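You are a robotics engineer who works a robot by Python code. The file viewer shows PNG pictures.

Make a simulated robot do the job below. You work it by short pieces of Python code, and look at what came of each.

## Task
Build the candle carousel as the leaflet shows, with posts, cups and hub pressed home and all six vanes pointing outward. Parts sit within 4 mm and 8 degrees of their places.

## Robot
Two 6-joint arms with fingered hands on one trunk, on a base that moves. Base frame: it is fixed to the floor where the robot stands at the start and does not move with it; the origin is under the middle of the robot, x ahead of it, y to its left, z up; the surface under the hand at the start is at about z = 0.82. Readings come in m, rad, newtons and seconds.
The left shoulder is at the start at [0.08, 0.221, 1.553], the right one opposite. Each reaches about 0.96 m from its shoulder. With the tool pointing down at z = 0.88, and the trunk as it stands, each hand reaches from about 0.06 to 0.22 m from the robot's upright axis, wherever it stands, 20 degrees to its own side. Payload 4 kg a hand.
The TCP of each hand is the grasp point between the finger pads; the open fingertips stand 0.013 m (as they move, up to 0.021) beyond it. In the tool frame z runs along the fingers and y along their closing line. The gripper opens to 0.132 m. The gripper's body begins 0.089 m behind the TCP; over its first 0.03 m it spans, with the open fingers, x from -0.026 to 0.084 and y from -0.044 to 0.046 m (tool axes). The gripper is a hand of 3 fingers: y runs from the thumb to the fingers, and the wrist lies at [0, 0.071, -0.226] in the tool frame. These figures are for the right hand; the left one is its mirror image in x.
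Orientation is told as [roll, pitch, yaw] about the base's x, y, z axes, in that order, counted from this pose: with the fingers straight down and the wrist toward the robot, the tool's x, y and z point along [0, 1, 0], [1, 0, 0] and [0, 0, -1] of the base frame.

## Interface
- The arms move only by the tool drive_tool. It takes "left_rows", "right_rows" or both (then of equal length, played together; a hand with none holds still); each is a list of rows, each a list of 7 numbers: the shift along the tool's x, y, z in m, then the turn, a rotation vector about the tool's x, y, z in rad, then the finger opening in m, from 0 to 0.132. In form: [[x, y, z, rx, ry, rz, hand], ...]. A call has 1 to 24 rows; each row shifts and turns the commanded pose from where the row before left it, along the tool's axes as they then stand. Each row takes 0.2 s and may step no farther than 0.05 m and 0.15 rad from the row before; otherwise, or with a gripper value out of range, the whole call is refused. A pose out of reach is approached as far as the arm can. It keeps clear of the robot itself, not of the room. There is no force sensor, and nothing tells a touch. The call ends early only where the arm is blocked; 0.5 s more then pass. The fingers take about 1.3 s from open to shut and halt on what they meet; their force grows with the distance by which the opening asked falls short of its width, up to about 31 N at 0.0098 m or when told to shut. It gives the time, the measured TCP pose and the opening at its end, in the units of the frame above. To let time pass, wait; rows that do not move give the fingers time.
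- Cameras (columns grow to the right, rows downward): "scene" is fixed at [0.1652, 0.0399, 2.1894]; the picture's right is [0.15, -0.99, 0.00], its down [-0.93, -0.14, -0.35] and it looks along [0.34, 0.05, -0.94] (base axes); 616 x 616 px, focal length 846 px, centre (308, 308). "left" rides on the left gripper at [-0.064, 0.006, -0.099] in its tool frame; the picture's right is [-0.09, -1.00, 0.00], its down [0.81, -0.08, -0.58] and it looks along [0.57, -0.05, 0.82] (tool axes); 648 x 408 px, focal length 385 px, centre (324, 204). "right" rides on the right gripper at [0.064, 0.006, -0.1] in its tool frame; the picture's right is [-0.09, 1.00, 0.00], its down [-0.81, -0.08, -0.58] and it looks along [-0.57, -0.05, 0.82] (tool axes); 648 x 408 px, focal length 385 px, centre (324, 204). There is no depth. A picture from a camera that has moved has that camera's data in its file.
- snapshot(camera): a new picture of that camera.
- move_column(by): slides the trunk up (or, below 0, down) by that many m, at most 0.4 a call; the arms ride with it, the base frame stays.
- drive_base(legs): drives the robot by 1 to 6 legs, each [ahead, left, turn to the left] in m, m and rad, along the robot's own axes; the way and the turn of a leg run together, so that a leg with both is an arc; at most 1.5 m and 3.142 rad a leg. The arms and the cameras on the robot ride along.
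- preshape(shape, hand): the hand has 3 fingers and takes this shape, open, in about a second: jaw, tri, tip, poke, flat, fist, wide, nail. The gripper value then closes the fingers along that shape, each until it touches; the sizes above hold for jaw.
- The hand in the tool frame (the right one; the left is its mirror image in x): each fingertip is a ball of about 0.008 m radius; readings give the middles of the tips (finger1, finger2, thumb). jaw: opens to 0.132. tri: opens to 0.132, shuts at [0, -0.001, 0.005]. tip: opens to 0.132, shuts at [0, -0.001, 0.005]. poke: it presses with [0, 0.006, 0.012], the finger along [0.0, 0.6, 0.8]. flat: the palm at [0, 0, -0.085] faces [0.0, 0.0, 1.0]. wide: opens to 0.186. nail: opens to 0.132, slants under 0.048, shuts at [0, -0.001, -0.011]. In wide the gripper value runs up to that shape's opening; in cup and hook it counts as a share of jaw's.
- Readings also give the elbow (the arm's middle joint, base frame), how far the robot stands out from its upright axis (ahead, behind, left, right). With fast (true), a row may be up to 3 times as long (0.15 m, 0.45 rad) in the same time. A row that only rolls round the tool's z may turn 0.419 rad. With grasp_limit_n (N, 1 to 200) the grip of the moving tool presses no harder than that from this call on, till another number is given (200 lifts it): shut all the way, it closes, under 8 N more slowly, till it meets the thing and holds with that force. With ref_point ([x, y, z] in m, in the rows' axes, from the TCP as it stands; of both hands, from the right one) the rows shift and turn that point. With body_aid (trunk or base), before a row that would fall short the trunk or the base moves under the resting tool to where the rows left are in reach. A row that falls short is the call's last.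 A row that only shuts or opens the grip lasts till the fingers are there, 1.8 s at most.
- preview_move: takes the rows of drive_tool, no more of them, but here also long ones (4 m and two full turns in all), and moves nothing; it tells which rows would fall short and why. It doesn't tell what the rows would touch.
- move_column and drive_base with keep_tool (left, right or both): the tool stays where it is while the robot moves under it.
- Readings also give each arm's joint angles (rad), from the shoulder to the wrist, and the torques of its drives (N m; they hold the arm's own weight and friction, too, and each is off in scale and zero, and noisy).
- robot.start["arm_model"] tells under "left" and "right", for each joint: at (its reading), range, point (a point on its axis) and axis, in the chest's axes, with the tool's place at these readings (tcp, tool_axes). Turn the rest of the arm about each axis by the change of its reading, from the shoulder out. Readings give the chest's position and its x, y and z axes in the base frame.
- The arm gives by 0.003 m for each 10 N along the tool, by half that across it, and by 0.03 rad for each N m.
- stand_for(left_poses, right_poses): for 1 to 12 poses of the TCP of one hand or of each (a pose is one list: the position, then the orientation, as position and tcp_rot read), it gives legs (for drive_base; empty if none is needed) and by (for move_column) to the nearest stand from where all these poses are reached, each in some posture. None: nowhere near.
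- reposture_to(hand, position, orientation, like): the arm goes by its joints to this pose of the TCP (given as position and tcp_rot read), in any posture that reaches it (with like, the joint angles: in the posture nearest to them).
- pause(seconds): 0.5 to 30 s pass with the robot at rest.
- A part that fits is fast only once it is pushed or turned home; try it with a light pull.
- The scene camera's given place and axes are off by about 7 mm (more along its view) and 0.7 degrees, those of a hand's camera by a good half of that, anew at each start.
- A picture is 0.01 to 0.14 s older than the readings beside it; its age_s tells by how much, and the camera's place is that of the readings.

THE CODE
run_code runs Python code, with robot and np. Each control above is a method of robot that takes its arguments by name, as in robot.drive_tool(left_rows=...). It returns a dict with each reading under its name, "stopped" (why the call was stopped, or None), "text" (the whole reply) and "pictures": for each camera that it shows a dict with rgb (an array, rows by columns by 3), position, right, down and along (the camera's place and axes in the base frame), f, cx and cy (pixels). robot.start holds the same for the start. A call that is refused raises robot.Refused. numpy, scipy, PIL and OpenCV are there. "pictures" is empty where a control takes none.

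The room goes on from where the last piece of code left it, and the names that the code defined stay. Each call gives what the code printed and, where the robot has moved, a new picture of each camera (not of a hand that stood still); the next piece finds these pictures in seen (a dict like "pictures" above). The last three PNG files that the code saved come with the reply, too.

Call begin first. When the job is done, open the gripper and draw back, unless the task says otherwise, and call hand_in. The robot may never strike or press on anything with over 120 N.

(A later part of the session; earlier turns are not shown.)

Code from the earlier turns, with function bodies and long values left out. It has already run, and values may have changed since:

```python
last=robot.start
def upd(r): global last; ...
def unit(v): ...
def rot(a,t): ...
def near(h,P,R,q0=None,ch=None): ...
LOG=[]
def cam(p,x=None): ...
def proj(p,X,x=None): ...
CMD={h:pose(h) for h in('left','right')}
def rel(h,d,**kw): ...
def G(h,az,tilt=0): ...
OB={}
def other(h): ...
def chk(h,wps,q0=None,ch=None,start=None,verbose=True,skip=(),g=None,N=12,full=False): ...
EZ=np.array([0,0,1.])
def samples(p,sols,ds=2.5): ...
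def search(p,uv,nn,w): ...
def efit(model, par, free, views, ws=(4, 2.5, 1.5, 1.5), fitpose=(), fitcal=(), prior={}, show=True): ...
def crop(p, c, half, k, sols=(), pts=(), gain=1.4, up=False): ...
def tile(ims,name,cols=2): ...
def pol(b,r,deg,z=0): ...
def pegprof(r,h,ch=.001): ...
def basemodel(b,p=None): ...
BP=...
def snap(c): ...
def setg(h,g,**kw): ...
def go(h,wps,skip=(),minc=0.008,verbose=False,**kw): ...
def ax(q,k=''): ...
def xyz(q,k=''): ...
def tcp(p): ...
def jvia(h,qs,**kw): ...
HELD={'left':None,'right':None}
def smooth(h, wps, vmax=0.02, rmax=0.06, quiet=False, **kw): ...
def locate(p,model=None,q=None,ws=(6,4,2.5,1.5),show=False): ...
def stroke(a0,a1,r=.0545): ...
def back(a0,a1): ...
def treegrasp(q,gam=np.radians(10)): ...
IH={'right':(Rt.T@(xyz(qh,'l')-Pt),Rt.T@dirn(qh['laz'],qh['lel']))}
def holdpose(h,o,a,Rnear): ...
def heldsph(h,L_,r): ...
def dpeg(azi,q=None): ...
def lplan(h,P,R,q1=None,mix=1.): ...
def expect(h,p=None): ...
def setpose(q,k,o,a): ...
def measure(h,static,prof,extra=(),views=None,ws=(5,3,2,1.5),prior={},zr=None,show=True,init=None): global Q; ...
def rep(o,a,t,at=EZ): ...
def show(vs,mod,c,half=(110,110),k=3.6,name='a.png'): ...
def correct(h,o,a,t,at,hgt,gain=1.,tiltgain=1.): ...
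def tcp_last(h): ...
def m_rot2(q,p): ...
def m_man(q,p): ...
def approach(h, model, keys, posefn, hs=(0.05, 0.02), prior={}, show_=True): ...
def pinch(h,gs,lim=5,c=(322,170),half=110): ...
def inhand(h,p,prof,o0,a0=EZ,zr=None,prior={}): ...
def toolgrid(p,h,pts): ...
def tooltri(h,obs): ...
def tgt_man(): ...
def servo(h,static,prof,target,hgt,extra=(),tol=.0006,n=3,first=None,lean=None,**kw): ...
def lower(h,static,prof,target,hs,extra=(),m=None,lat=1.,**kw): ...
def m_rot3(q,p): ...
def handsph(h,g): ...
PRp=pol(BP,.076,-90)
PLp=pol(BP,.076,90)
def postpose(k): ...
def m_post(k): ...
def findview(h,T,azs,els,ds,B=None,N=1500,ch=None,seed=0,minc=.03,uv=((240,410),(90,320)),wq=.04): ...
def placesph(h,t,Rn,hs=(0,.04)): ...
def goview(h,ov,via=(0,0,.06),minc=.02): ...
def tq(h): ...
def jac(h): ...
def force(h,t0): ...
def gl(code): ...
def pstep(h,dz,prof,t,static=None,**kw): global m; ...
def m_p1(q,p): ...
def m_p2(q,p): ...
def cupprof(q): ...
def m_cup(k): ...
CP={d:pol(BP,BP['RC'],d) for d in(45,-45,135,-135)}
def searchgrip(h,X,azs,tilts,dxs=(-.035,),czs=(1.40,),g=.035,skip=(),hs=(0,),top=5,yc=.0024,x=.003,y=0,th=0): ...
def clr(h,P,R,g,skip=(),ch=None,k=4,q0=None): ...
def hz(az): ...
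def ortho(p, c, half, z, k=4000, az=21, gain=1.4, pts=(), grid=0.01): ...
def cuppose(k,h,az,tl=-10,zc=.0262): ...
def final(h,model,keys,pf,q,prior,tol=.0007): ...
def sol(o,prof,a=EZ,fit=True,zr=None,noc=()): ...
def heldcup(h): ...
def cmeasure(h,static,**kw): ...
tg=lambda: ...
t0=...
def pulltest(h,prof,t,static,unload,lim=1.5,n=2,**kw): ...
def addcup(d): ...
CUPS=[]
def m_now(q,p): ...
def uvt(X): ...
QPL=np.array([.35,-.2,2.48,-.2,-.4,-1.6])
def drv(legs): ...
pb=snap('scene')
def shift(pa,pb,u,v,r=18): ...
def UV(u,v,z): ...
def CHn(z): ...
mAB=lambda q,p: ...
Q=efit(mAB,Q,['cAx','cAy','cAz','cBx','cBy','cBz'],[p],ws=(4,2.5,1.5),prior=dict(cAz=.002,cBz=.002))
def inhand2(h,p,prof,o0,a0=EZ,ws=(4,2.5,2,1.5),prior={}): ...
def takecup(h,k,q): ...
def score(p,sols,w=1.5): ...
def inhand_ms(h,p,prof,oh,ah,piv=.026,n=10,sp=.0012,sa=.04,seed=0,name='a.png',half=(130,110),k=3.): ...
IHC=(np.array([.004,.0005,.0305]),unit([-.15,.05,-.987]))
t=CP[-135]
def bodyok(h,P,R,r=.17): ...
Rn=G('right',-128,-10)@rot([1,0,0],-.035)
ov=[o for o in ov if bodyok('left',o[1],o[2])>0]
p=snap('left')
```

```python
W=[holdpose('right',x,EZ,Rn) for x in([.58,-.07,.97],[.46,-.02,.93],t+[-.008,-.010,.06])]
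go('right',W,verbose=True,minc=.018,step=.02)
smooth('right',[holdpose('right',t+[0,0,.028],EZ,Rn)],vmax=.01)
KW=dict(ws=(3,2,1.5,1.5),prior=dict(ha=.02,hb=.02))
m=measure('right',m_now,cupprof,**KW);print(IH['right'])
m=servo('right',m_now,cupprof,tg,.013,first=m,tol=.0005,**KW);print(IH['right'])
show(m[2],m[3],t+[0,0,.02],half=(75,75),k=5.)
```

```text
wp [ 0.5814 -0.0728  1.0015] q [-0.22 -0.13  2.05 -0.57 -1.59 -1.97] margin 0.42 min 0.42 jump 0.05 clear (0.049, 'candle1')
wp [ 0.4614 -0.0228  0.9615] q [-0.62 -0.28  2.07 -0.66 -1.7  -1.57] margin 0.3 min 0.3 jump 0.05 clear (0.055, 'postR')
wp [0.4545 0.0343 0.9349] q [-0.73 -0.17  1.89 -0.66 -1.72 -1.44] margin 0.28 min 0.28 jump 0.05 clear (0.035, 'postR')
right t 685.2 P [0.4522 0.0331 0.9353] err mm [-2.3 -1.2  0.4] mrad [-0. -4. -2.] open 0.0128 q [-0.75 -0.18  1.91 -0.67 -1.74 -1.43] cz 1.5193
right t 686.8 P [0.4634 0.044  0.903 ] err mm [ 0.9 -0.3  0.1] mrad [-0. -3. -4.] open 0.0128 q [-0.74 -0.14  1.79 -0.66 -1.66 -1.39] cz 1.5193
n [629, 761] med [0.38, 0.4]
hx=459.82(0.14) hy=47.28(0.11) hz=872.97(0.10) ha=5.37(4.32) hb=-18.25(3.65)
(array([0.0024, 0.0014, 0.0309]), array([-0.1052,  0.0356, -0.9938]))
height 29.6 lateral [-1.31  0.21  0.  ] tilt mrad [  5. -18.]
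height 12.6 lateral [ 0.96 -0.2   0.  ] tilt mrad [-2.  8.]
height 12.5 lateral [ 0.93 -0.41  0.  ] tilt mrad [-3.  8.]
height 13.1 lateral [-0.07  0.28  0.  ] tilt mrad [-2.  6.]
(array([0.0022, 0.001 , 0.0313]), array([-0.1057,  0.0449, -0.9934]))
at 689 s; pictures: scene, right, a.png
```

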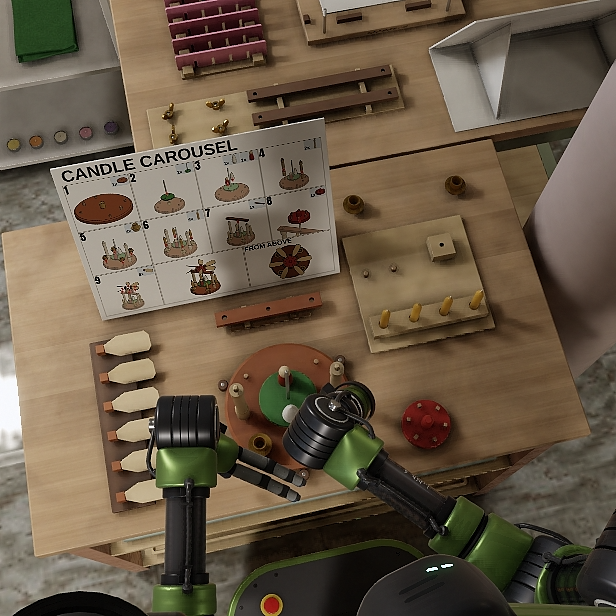

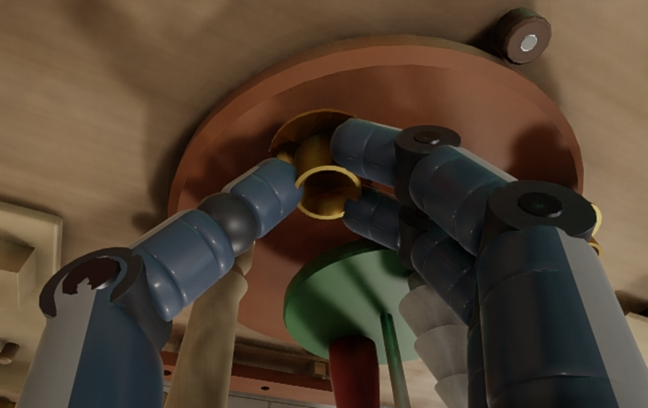

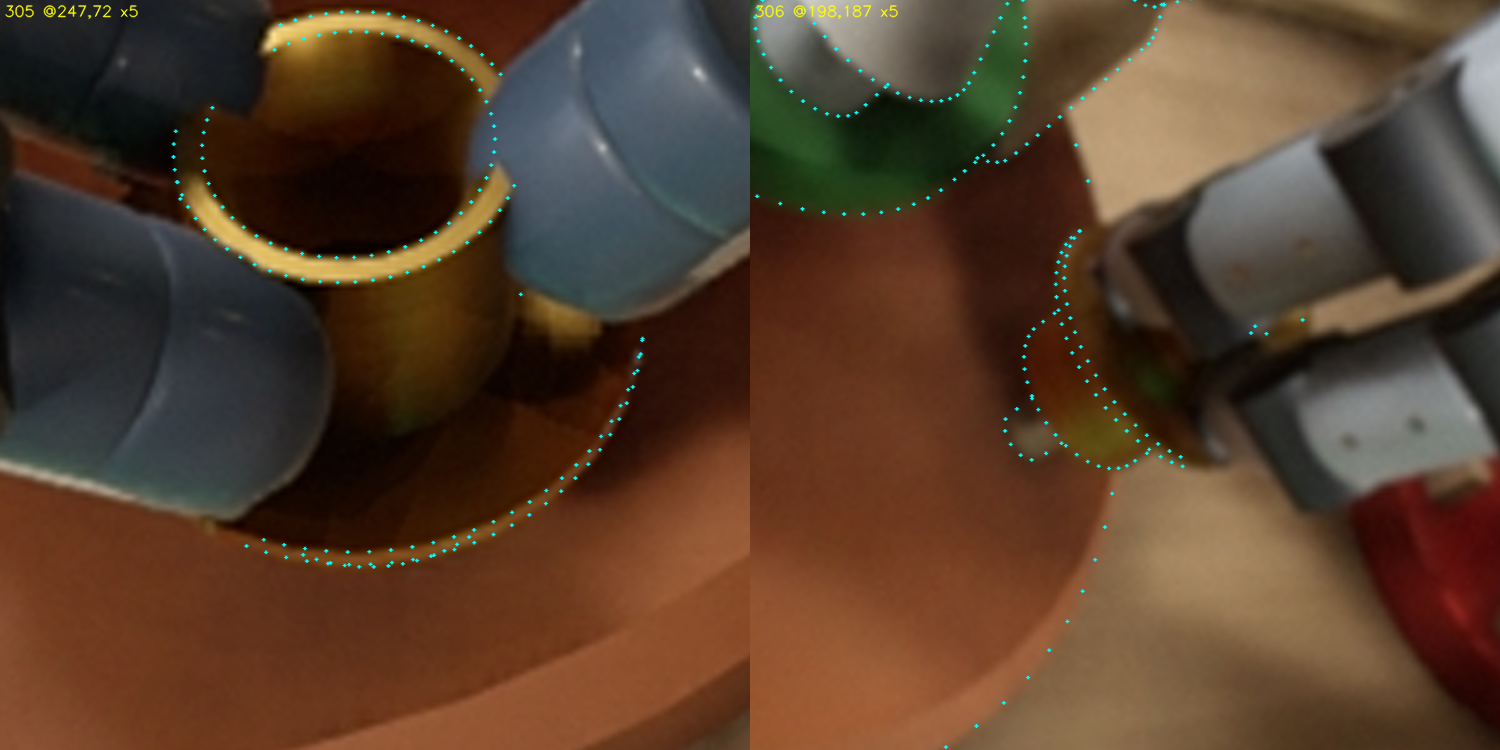

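```python
def seatcup(h):
    global m,t0
    t0=tq(h)
    m=lower(h,m_now,cupprof,tg,(.009,.006,.003),m=m,**KW)
    print(np.round(force(h,t0),1))
    if m[0][2]-t[2]>.0045: print('NOT ON');return False
    setg(h,0.0,grasp_limit_n=14);upd(robot.pause(seconds=.5));t0=tq(h);z_free=None
    for i in range(9):
        F=pstep(h,-.002,cupprof,t,m_now,**KW)
        if F[2]<-16 or np.linalg.norm(m[1][:2])>.08: break
    return True
ok=seatcup('right')
show(m[2],m[3],t+[0,0,.02],half=(75,75),k=5.)
```

```text
height 9.0 lateral [-0.55  0.12  0.  ] tilt mrad [-5.  7.]
   in hand [ 2.1257  0.911  31.3486] [-0.1053  0.0473 -0.9933] rotor [ -0.8  -0.9 199. ]
height 7.0 lateral [-0.19 -0.12  0.  ] tilt mrad [-14.   1.]
   in hand [ 1.9664  0.9376 31.0362] [-0.0944  0.0516 -0.9942] rotor [ -0.8  -0.9 199. ]
height 2.7 lateral [0.06 0.27 0.  ] tilt mrad [-41.  13.]
   in hand [ 1.7455  0.2062 31.0116] [-0.0873  0.08   -0.993 ] rotor [ -0.8  -0.9 199. ]
[ 0.8  1.9 -4. ]
height 1.0 lateral [ 0.25 -0.13  0.  ] tilt mrad [-68.  45.]
  cmd z 874.0 tcp z 874.9 in hand [ 1.9 -0.2 30.5] F [-0.2  1.1 -2. ]
at 694 s; pictures: scene, right, a.png
```

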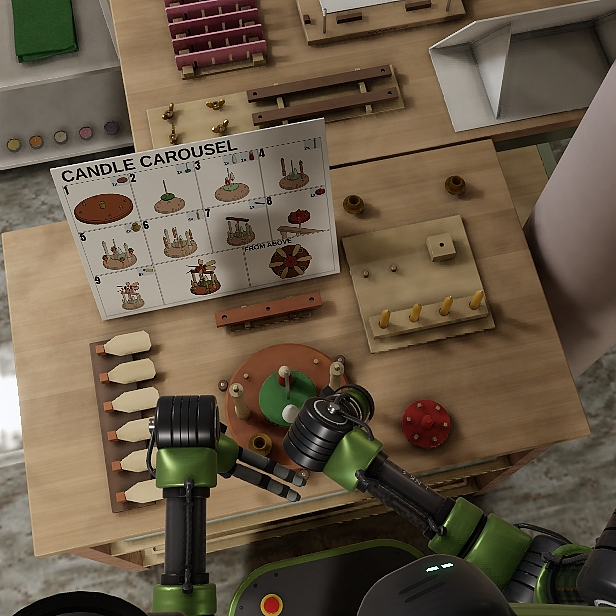

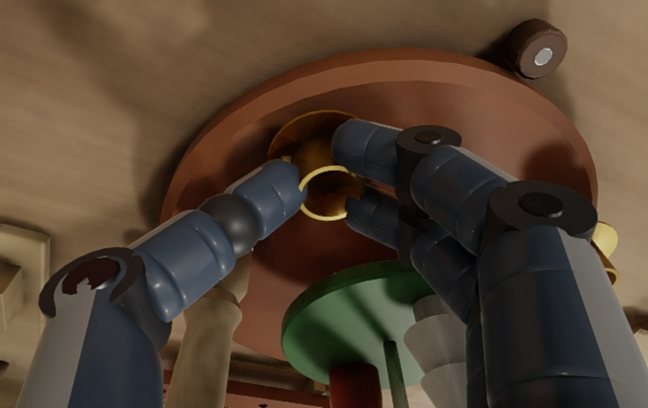

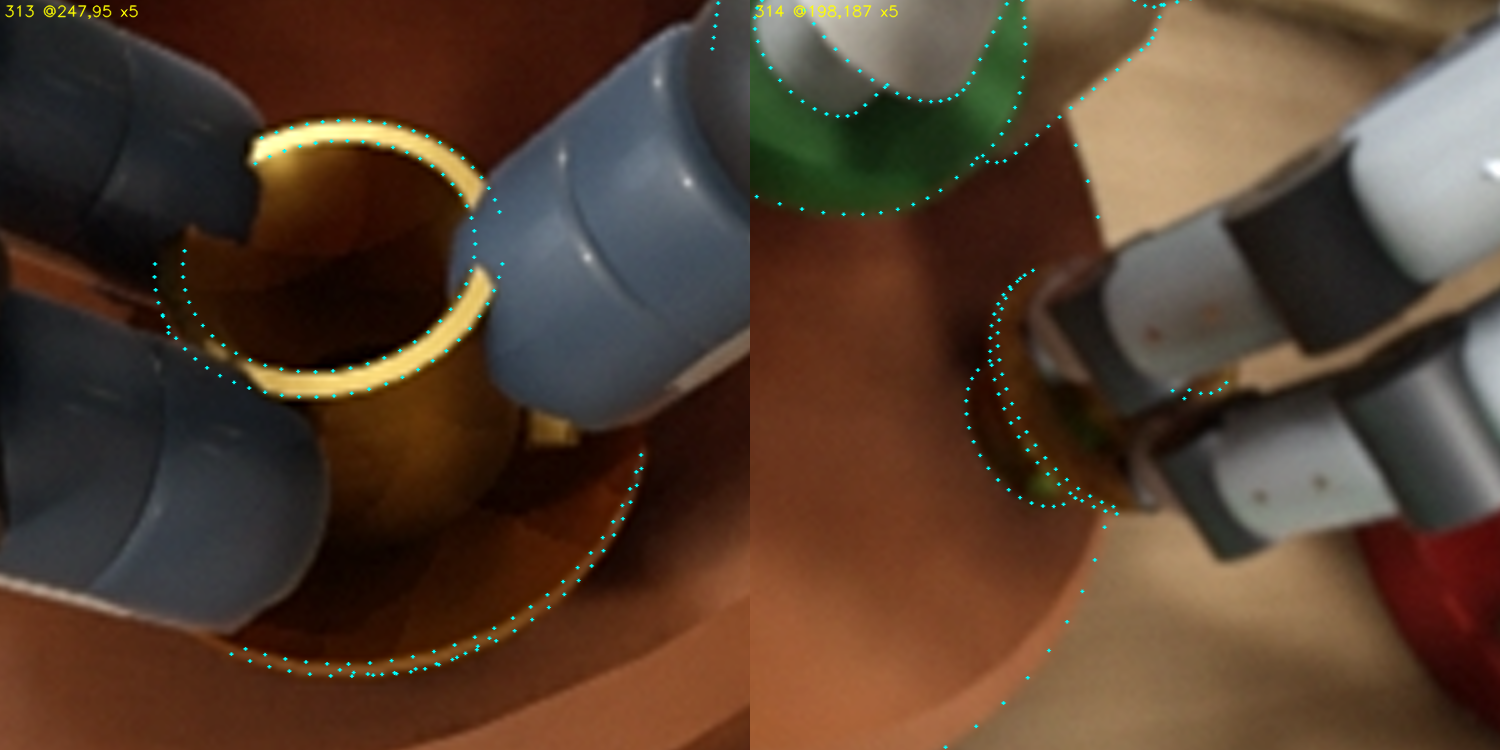

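```python
def press(h,prof,t,static,lev,Fmax=16,n=9,**kw):
    global m
    for i in range(n):
        a=m[1];d=-a*lev*(1 if np.linalg.norm(a[:2])>.015 else 0);d[2]=-.002 if np.linalg.norm(a[:2])<.05 else 0
        rel(h,d,step=.002,quiet=True);m=measure(h,static,prof,show=False,**kw);rep(m[0],m[1],t);F=force(h,t0)
        print('  cmd z %.1f tcp z %.1f in hand'%(CMD[h][0][2]*1e3,tcp(m[2][0])[0][2]*1e3),np.round(IH[h][0]*1e3,1),'F',np.round(F,1))
        if F[2]<-Fmax: break
press('right',cupprof,t,m_now,.024,**KW)
show(m[2],m[3],t+[0,0,.02],half=(75,75),k=5.)
```

```text
height -0.0 lateral [ 1.07 -0.63  0.  ] tilt mrad [-20.  14.]
  cmd z 874.0 tcp z 874.3 in hand [ 2.   0.8 30.9] F [ 3.5 -1.1 -1.9]
height 0.0 lateral [ 0.62 -0.12  0.  ] tilt mrad [-15.   9.]
  cmd z 872.0 tcp z 873.7 in hand [ 1.9  1.  30.4] F [ 3.2 -0.8 -8.8]
height 0.0 lateral [ 0.51 -0.08  0.  ] tilt mrad [-11.   7.]
  cmd z 870.0 tcp z 873.3 in hand [ 2.   1.2 30. ] F [ 1.  -3.2 -7.8]
height 0.0 lateral [ 0.51 -0.06  0.  ] tilt mrad [-11.   1.]
  cmd z 868.0 tcp z 872.5 in hand [ 2.1  1.4 29.1] F [  3.2  -2.6 -13. ]
height -0.0 lateral [ 0.46 -0.04  0.  ] tilt mrad [-8.  2.]
  cmd z 866.0 tcp z 872.0 in hand [ 2.2  1.8 28.7] F [  4.3  -0.2 -17.6]
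at 697 s; pictures: scene, a.png
```

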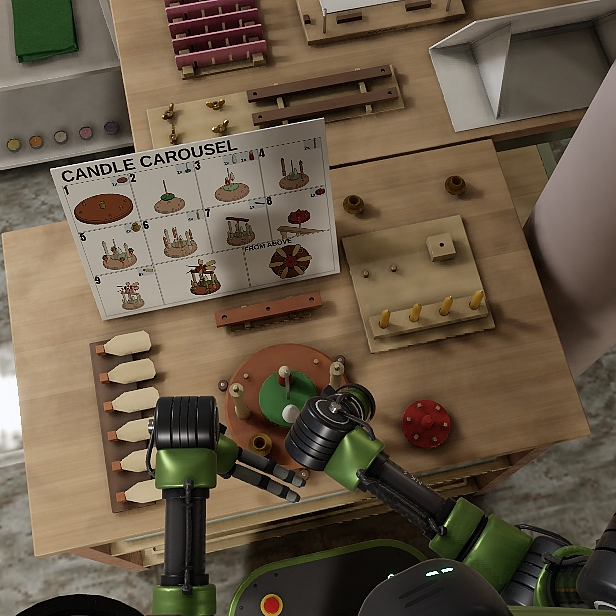

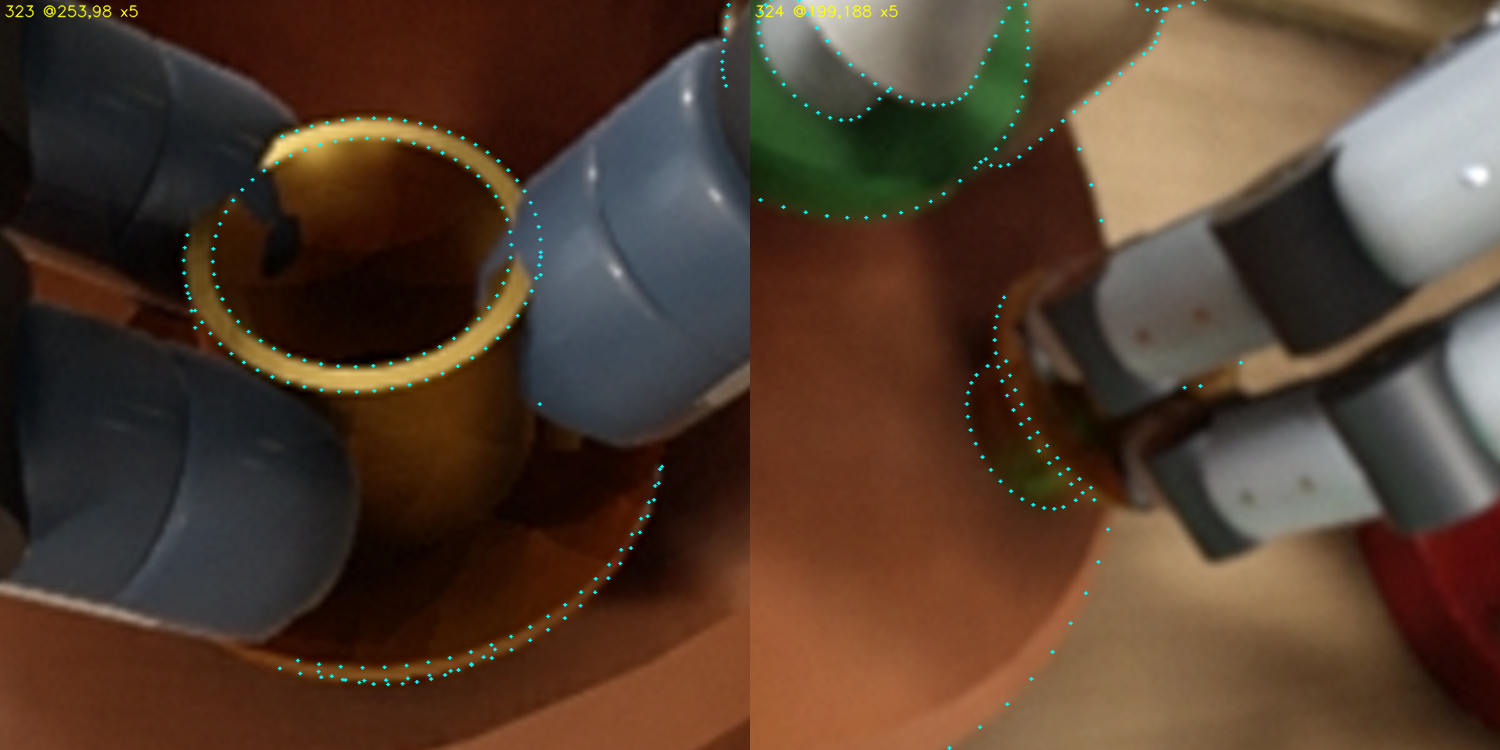

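```python
pulltest('right',cupprof,t,m_now,.0075,n=3,**KW)
def leavecup(h,d):
    setg(h,.034,grasp_limit_n=10);upd(robot.pause(seconds=.5));HELD[h]=None;addcup(d)
    out=unit(np.r_[CP[d][:2]-pol(BP,0,0)[:2],0]);P,R=CMD[h]
    go(h,[(P+[0,0,.02],R),(P+out*.02+[0,0,.06],R)],minc=-.002,step=.01,verbose=True)
    vs=[snap(h),snap(other(h))];CUPS.remove(d)
    for p in vs: locate(p,m_now)
    q=dict(Q);setpose(q,'h',CP[d],EZ);mod=lambda q,p:m_now(q,p)+[sol(xyz(q,'h'),cupprof(q),ax(q,'h'))]
    q=efit(mod,q,['hx','hy','hz','ha','hb'],vs,fitpose=vs,ws=(2.5,1.5,1.5));rep(xyz(q,'h'),ax(q,'h'),CP[d])
    tile([crop(p,CP[d]+[0,0,.015],(75,75),5.,mod(q,p),up=cam(p)[1][2,1]>0) for p in vs],'a.png',2);CUPS.append(d)
assert m[0][2]-t[2]<.001
leavecup('right',-135)
```

```text
right open 0.0141 tips [[12.6, 14.4, 4.9], [-12.5, 14.6, 4.9], [-0.4, -15.2, 3.9]]
height 1.0 lateral [0.54 0.13 0.  ] tilt mrad [24.  2.]
  cmd z 875.0 tcp z 874.1 in hand [ 1.7  2.3 29.8] F [ 2.  -2.1 -0.1]
height 0.8 lateral [0.54 0.21 0.  ] tilt mrad [27.  3.]
  cmd z 876.5 tcp z 875.8 in hand [ 1.7  2.6 31.7] F [ 1.2 -2.7  2.1]
height 0.6 lateral [0.44 0.12 0.  ] tilt mrad [29. 12.]
  cmd z 878.0 tcp z 876.7 in hand [ 2.3  2.4 32.8] F [ 2.5 -0.8  1.1]
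wp [0.4643 0.0433 0.898 ] q [-0.73 -0.12  1.75 -0.67 -1.65 -1.39] margin 0.36 min 0.36 jump 0.01 clear (0.004, 'cup-135')
wp [0.4561 0.0251 0.938 ] q [-0.72 -0.18  1.91 -0.68 -1.73 -1.47] margin 0.27 min 0.27 jump 0.01 clear (0.015, 'cup-135')
right t 704.0 P [0.4553 0.0257 0.9372] err mm [-0.8  0.6 -0.8] mrad [ 3.  1. -3.] open 0.0338 q [-0.74 -0.18  1.93 -0.68 -1.74 -1.46] cz 1.5196
n [776, 824] med [0.35, 0.41]
hx=461.76(0.12) hy=47.08(0.12) hz=843.52(0.10) ha=-10.49(3.91) hb=3.58(3.98)
height 0.1 lateral [0.63 0.01 0.  ] tilt mrad [-10.   4.]
at 704 s; pictures: scene, right, a.png
```

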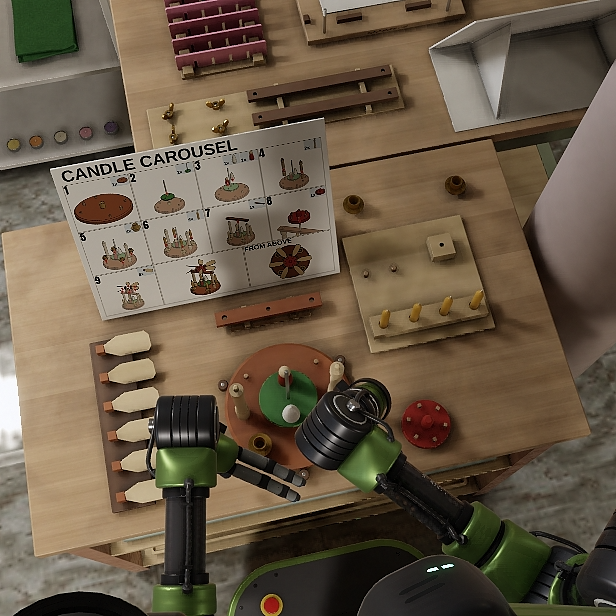

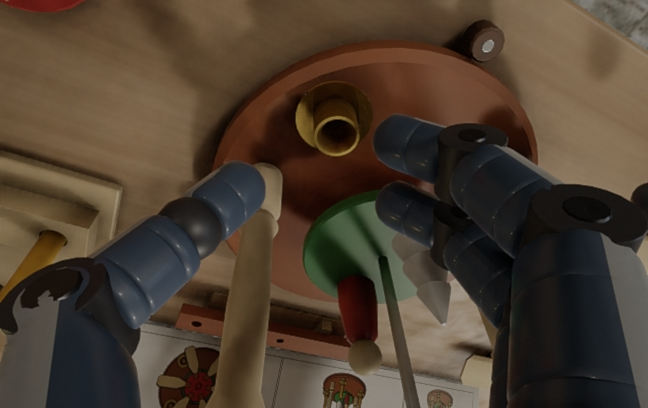

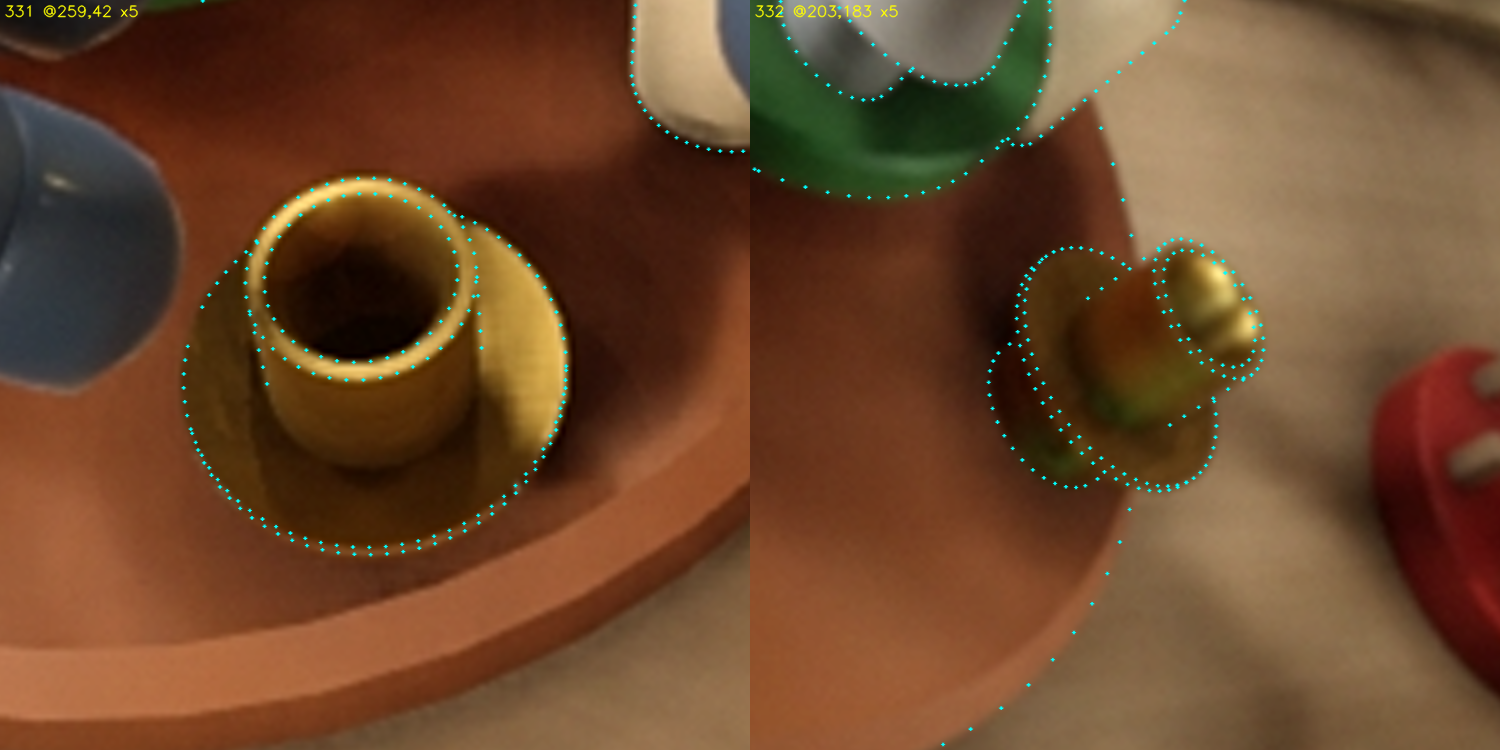

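```python
CP[-135]=CP[-135]+[.0005,0,0];t=CP[-135];CUPS.remove(-135)
Rg=CMD['right'][1]
def hover(h,P,R,static,hs):
    for dz in hs:
        p=locate(snap(h),static);off=CMD[h][0]-tcp(p)[0];smooth(h,[(P+off+[0,0,dz],R)],vmax=.008,quiet=True)
    p=locate(snap(h),static);print('to go',(P-tcp(p)[0])*1e3)
IH['right']=(np.array([.0028,.0012,.0305]),Rg.T@EZ)
P,R=holdpose('right',t,EZ,Rg)
hover('right',P,R,m_now,(.04,.02,.005,0,0))
pinch('right',(.026,.02,.0165,.013,.009),lim=5)
t0=tq('right');ref=snap('left')
def shifts(ref,p,pts,r=10):
    return {k:shift(ref,p,*np.round(proj(ref,X)).astype(int),r)[1].tolist() for k,X in pts.items()}
locate(ref,m_now)
PT=dict(cup=t+[-.005,.008,.006],tree=dpeg(np.degrees(Q['rth']),Q)[0]+[0,0,.02],rim=pol(BP,.104,-160),cup135=CP[135]+[0,0,.03],stop=pol(BP,BP['RS'],180,-.009))
m=measure('right',m_now,cupprof,show=False,**KW);rep(m[0],m[1],t)
for i in range(4):
    pstep('right',.0012,cupprof,t,m_now,**KW);print(shifts(ref,m[2][1],PT))
show(m[2],m[3],t+[0,0,.02],half=(75,75),k=5.)
```

```text
to go [-0.1223  0.0944  0.9552]
right open 0.026 tips [[11.9, 21.0, 5.4], [-12.0, 21.0, 4.9], [-0.3, -22.0, 4.6]]
right open 0.0191 tips [[13.2, 17.9, 4.5], [-13.0, 18.2, 5.7], [1.1, -19.4, 3.8]]
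right open 0.0159 tips [[12.3, 15.9, 4.7], [-11.7, 16.2, 5.7], [0.1, -15.4, 4.7]]
right open 0.0147 tips [[11.6, 15.3, 5.7], [-11.9, 15.1, 5.4], [-0.4, -14.1, 3.3]]
right open 0.015 tips [[11.6, 15.3, 5.7], [-12.4, 15.0, 4.1], [-0.1, -14.3, 3.8]]
height 0.2 lateral [-0.08 -0.21  0.  ] tilt mrad [-7.  8.]
height 0.3 lateral [-0.28 -0.11  0.  ] tilt mrad [-4.  7.]
  cmd z 875.3 tcp z 874.4 in hand [ 3.8  1.1 30.7] F [1.1 0.2 1.9]
{'cup': [0.2199999988079071, 0.17000000178813934], 'tree': [-0.11999999731779099, -0.5600000023841858], 'rim': [-1.9800000190734863, 1.8899999856948853], 'cup135': [0.25, -0.699999988079071], 'stop': [0.07000000029802322, -0.009999999776482582]}
height 0.3 lateral [-0.58 -0.19  0.  ] tilt mrad [-5. 11.]
  cmd z 876.5 tcp z 874.8 in hand [ 4.   1.4 30.9] F [ 0.1 -1.8  5.7]
{'cup': [0.2800000011920929, -0.41999998688697815], 'tree': [-0.25, -0.6899999976158142], 'rim': [0.8100000023841858, -0.699999988079071], 'cup135': [1.1699999570846558, -0.6200000047683716], 'stop': [-0.05000000074505806, -0.10000000149011612]}
height 1.2 lateral [-0.88 -0.75  0.  ] tilt mrad [-7. 16.]
  cmd z 877.7 tcp z 875.8 in hand [ 4.1  1.3 31.1] F [ 0.9 -1.1  4.7]
{'cup': [-1.0, -0.05999999865889549], 'tree': [1.2699999809265137, -0.949999988079071], 'rim': [-0.7200000286102295, 0.009999999776482582], 'cup135': [2.9800000190734863, 0.7099999785423279], 'stop': [-0.3700000047683716, -0.05000000074505806]}
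height 1.7 lateral [-0.69 -1.38  0.  ] tilt mrad [-9. 25.]
  cmd z 878.9 tcp z 876.8 in hand [ 4.1  1.2 31.5] F [ 0.4 -1.4  5.2]
{'cup': [-1.6699999570846558, 0.28999999165534973], 'tree': [2.0399999618530273, 0.15000000596046448], 'rim': [-1.75, 0.9399999976158142], 'cup135': [2.6500000953674316, 0.33000001311302185], 'stop': [-0.1899999976158142, 0.029999999329447746]}
at 719 s; pictures: scene, right, a.png
```

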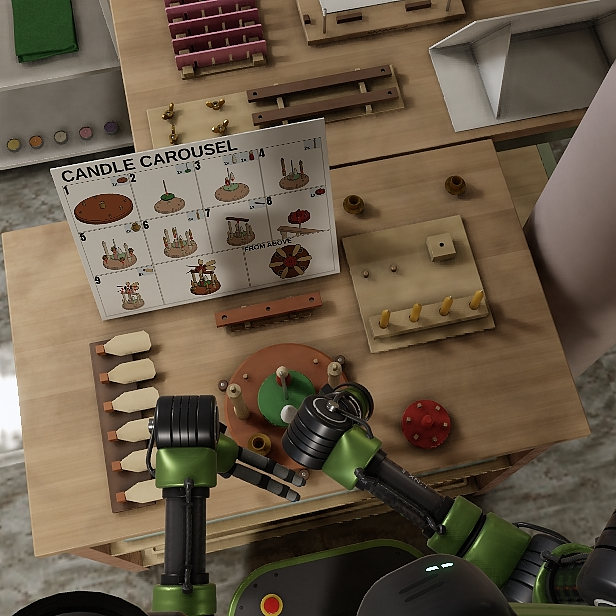

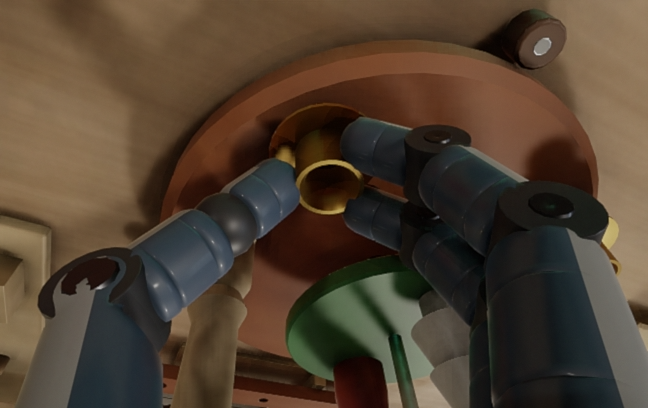

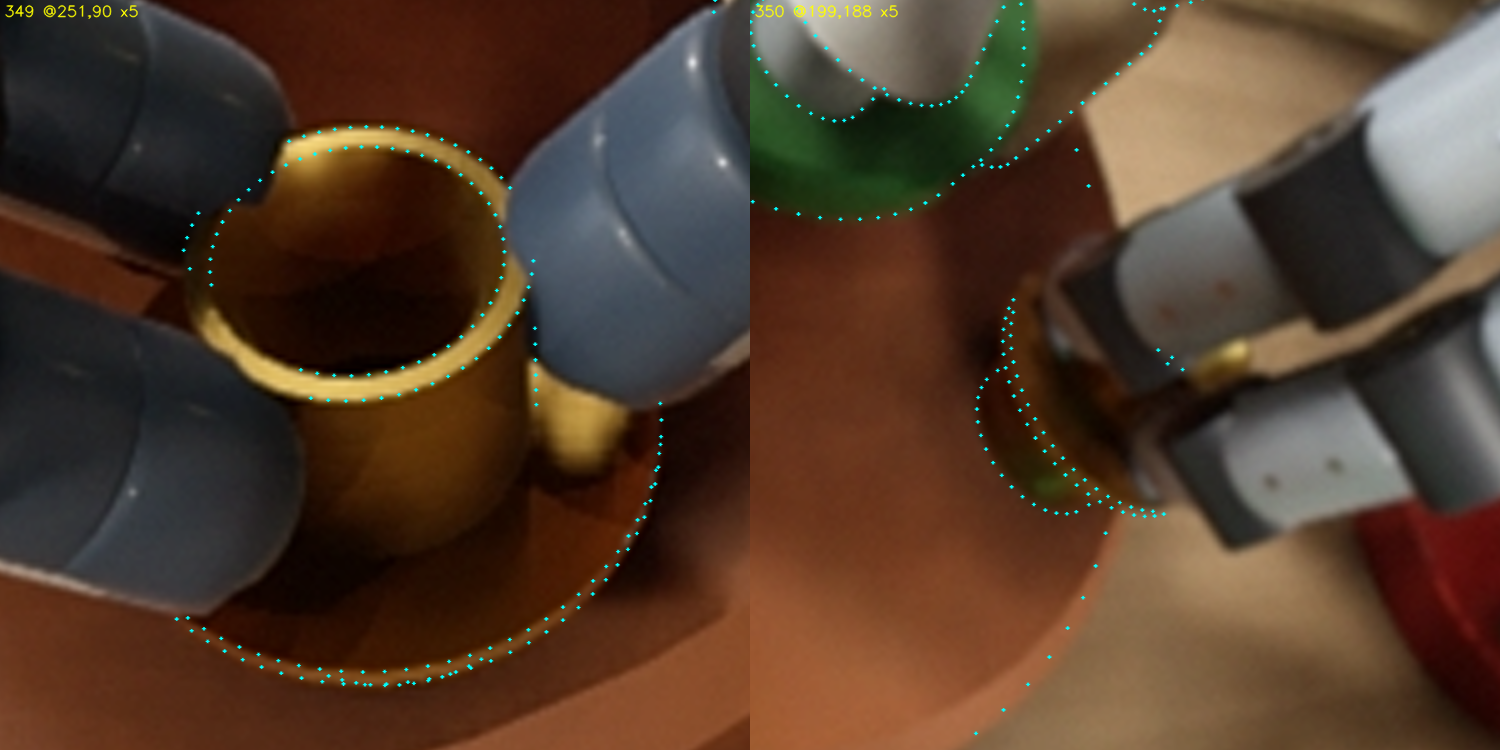

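```python
rel('right',[0,0,-.005],step=.001,quiet=True)
setg('right',0.0,grasp_limit_n=12);upd(robot.pause(seconds=.5))
for i in range(3): pstep('right',-.002,cupprof,t,m_now,**KW)
rel('right',[0,0,.0045],step=.002,quiet=True)
leavecup('right',-135)
vs=[snap('right'),snap('left')]
for p in vs: locate(p,m_now,show=True)
print([np.round(p['dp']*1e3,1) for p in vs])
Q=efit(m_now,Q,['rx','ry','rz','ra','rb','rth'],vs,fitpose=vs,ws=(4,2.5,1.5))
tile([crop(p,(324,204),(324,204),1.25,m_now(Q,p)) for p in vs],'b.png',2)
pb2=snap('scene')
for nm,uv in dict(hub=(427,423),man=(285,378),base=(290,350),post=(238,400),stop=(340,360),peg=(316,362)).items(): print(nm,shift(pb,pb2,*uv,12))
```

```text
height 0.3 lateral [-0.75 -0.21  0.  ] tilt mrad [-9. 12.]
  cmd z 871.9 tcp z 874.0 in hand [ 3.9  1.8 30.2] F [ 2.4  1.  -6.2]
height 0.2 lateral [-0.81 -0.15  0.  ] tilt mrad [-9. 12.]
  cmd z 869.9 tcp z 873.5 in hand [ 3.9  1.8 29.7] F [  3.8   1.7 -11.2]
height 0.2 lateral [-0.6  -0.12  0.  ] tilt mrad [-9.  9.]
  cmd z 867.9 tcp z 872.7 in hand [ 3.9  1.8 28.9] F [  1.4   2.4 -13. ]
wp [0.4636 0.0451 0.8924] q [-0.73 -0.12  1.73 -0.67 -1.64 -1.38] margin 0.37 min 0.37 jump 0.01 clear (0.002, 'cupf-135')
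wp [0.4555 0.0268 0.9324] q [-0.73 -0.17  1.89 -0.67 -1.72 -1.46] margin 0.29 min 0.29 jump 0.01 clear (0.012, 'cup-135')
right t 727.3 P [0.4555 0.0253 0.9325] err mm [-0.  -1.5  0.1] mrad [ 3.  1. -4.] open 0.0345 q [-0.74 -0.18  1.91 -0.67 -1.74 -1.44] cz 1.5203
n [762, 812] med [0.33, 0.4]
hx=461.25(0.11) hy=47.17(0.12) hz=843.52(0.10) ha=-15.50(3.85) hb=6.80(4.28)
height 0.2 lateral [-0.38  0.1   0.  ] tilt mrad [-15.   7.]
n [768] med [0.45]
n [809] med [0.4]
[array([ 1.3, -0. ,  1.1, -0.9, -0.8,  6.7]), array([ 1.5, -0.3,  0.2, -0.9,  0.6,  1.6])]
n [769, 815] med [0.36, 0.36]
rx=495.96(0.07) ry=123.94(0.06) rz=881.32(0.09) ra=-0.21(1.16) rb=-4.84(1.54) rth=3451.63(1.64)
hub (0.99, array([-0.02,  0.03], dtype=float32))
man (0.96, array([-0.25,  0.39], dtype=float32))
base (0.77, array([0.31, 0.02], dtype=float32))
post (0.81, array([-0.36, -0.06], dtype=float32))
stop (0.94, array([-0.21,  0.5 ], dtype=float32))
peg (0.84, array([0.02, 0.44], dtype=float32))
at 727 s; pictures: scene, right, a.png, b.png
```

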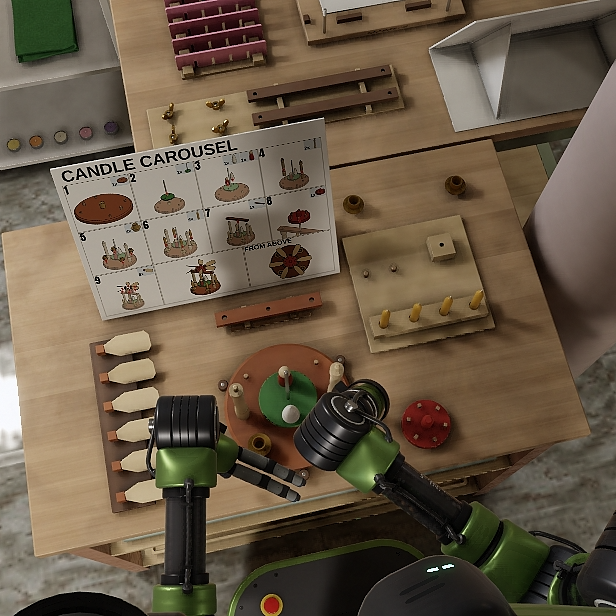

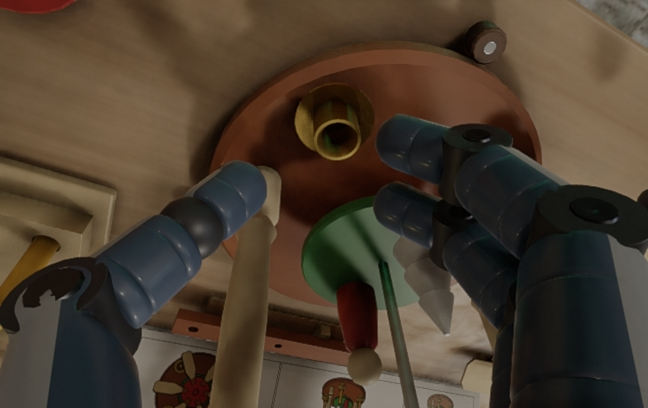

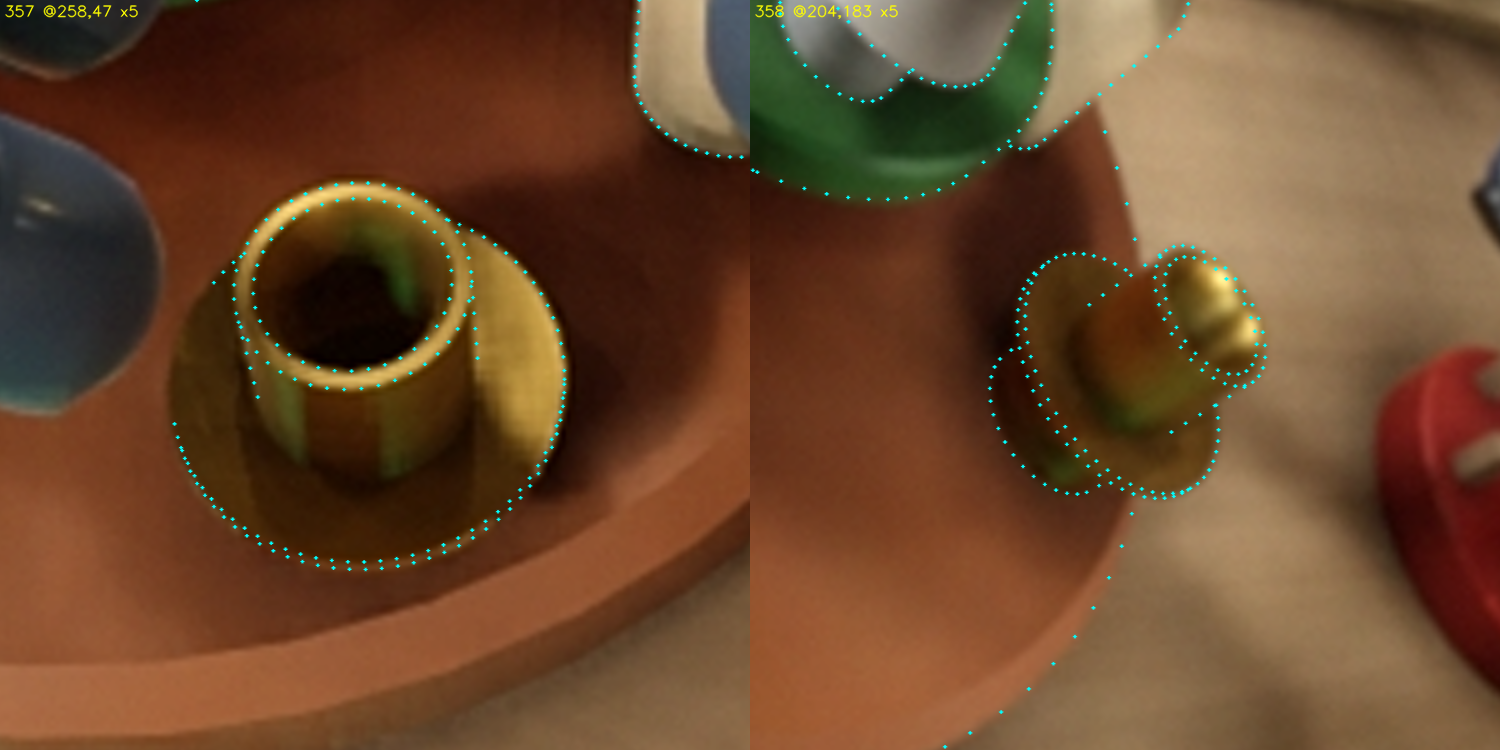

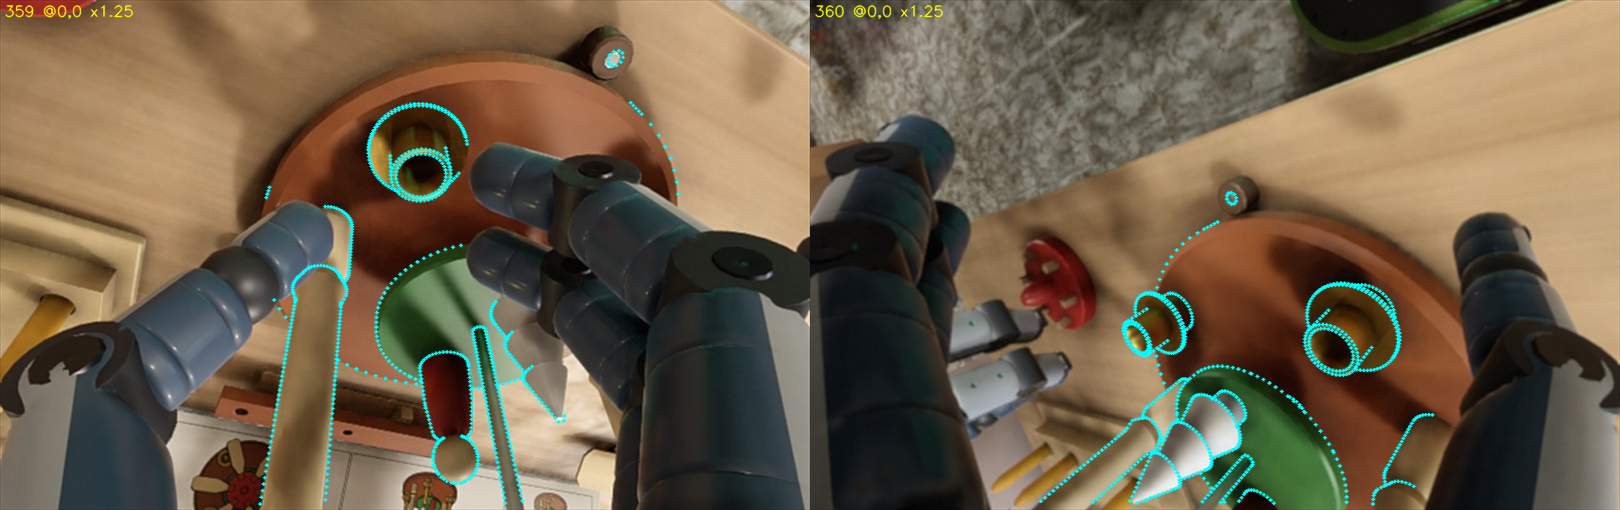

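```python
CP[-135]=pol(BP,BP['RC'],-135)
_bm=basemodel
def basemodel(b,p=None):
    S=[sol(pol(b,0,0),[(b['h0'],b['R']),(b['h1'],b['R']),(0,b['R1']),(0,0)],noc=(0,)),sol(pol(b,0,0),[(0,b['rb']),(b['hb'],b['rb']),(b['hb'],0)])]
    S+=[sol(pol(b,b['RP'],d),pegprof(b['rp'],b['hp'])) for d in(90,-90)]+[sol(pol(b,b['RC'],d),pegprof(b['rc'],b['hc'])) for d in(45,-45,135,-135)]
    return S
def rebase(vs,model=None):
    global PLp,PRp
    model=model or m_now;c=pol(BP,0,0)
    def mod(q,p):
        Rz=rot([0,0,1],q['dth']);d=np.array([q['dx'],q['dy'],0]);S=model(q,p)
        for s in S: s['o']=c+d+Rz@(s['o']-c);s['a']=Rz@s['a']
        return S
    for p in vs: p.pop('dp',None)
    q=dict(Q,dx=0.,dy=0.,dth=0.);q=efit(mod,q,['dx','dy','dth'],vs,fitpose=vs,ws=(5,3,2,1.5),prior=dict(dx=.002,dy=.002,dth=.02))
    Rz=rot([0,0,1],q['dth']);d=np.array([q['dx'],q['dy'],0]);T=lambda X:c+d+Rz@(np.array(X)-c)
    BP['x']+=d[0];BP['y']+=d[1];BP['th']+=q['dth'];Q['rx'],Q['ry']=T(xyz(Q,'r'))[:2];Q['rth']+=q['dth']
    PLp=pol(BP,BP['RP'],90);PRp=pol(BP,BP['RP'],-90)
    for k in CP: CP[k]=pol(BP,BP['RC'],k)
    for k,v in list(OB.items()):
        if np.hypot(v[0]-c[0],v[1]-c[1])<.1: OB[k]=(*T([v[0],v[1],0])[:2],*v[2:])
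rebase([LOG[357],LOG[358],LOG[359],LOG[360]])
P,R=CMD['left'];go('left',[(P+[-.005,.05,.06],R)],minc=.02)
W=jvia('left',[QPL]);print(chk('left',W,verbose=False,full=True,N=1));go('left',W,minc=.03,step=.04,rstep=.12)
P,R=CMD['right'];go('right',[(P+[.0,-.08,.04],R),(UV(.58,-.36,1.03),R)],minc=.012,verbose=True)
q1=near('right',UV(.70,-.33,1.0),G('right',-30,-10),np.array([0,.3,1.5,.5,-1.3,2.5]))[0];print(q1)
W=jvia('right',[q1]);print(chk('right',W,verbose=False,full=True,N=1),np.array([uvt(w[0]) for w in W])[::6])
```

```text
n [759, 804, 760, 802] med [0.31, 0.37, 0.31, 0.37]
dx=-1.36(0.40) dy=-0.15(0.40) dth=-1.24(0.57)
left t 728.3 P [0.3503 0.1929 0.9843] err mm [-0.6 -3.6 -3.4] mrad [ 2. -3.  1.] open 0.1315 q [-0.03 -0.22  2.07 -0.03 -1.87 -2.12] cz 1.5203
(0.08572610429418992, (0.04, 'postLpin'), np.float64(0.08689839690404189))
left t 735.1 P [0.4844 0.4279 1.3885] err mm [-2.6 -1.3 -3.8] mrad [ 2. -4. -1.] open 0.1315 q [ 0.36 -0.23  2.5  -0.18 -0.38 -1.61] cz 1.5194
wp [ 0.4555 -0.0532  0.9724] q [-0.58 -0.35  2.16 -0.67 -1.7  -1.63] margin 0.31 min 0.28 jump 0.03 clear (0.044, 'tree')
wp [ 0.6705 -0.1282  1.03  ] q [ 0.03  0.05  1.95 -0.49 -1.54 -2.21] margin 0.47 min 0.28 jump 0.07 clear (0.079, 'postR')
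right t 737.5 P [ 0.6703 -0.1289  1.0315] err mm [-0.2 -0.7  1.5] mrad [ 1.  5. -3.] open 0.0345 q [ 0.03  0.04  1.98 -0.49 -1.55 -2.21] cz 1.5203
[ 0.1797  0.4222  1.3372  0.6223 -1.401   2.3509]
(0.4698410549953189, (0.089, 'candle2'), np.float64(0.09523749029995443)) [[ 0.59  -0.353  1.029]
 [ 0.652 -0.32   1.036]
 [ 0.709 -0.314  1.055]
 [ 0.752 -0.332  1.07 ]
 [ 0.775 -0.365  1.071]
 [ 0.776 -0.395  1.054]
 [ 0.758 -0.406  1.027]
 [ 0.731 -0.389  1.002]
 [ 0.706 -0.348  0.996]]
at 738 s; pictures: scene, right, left
```

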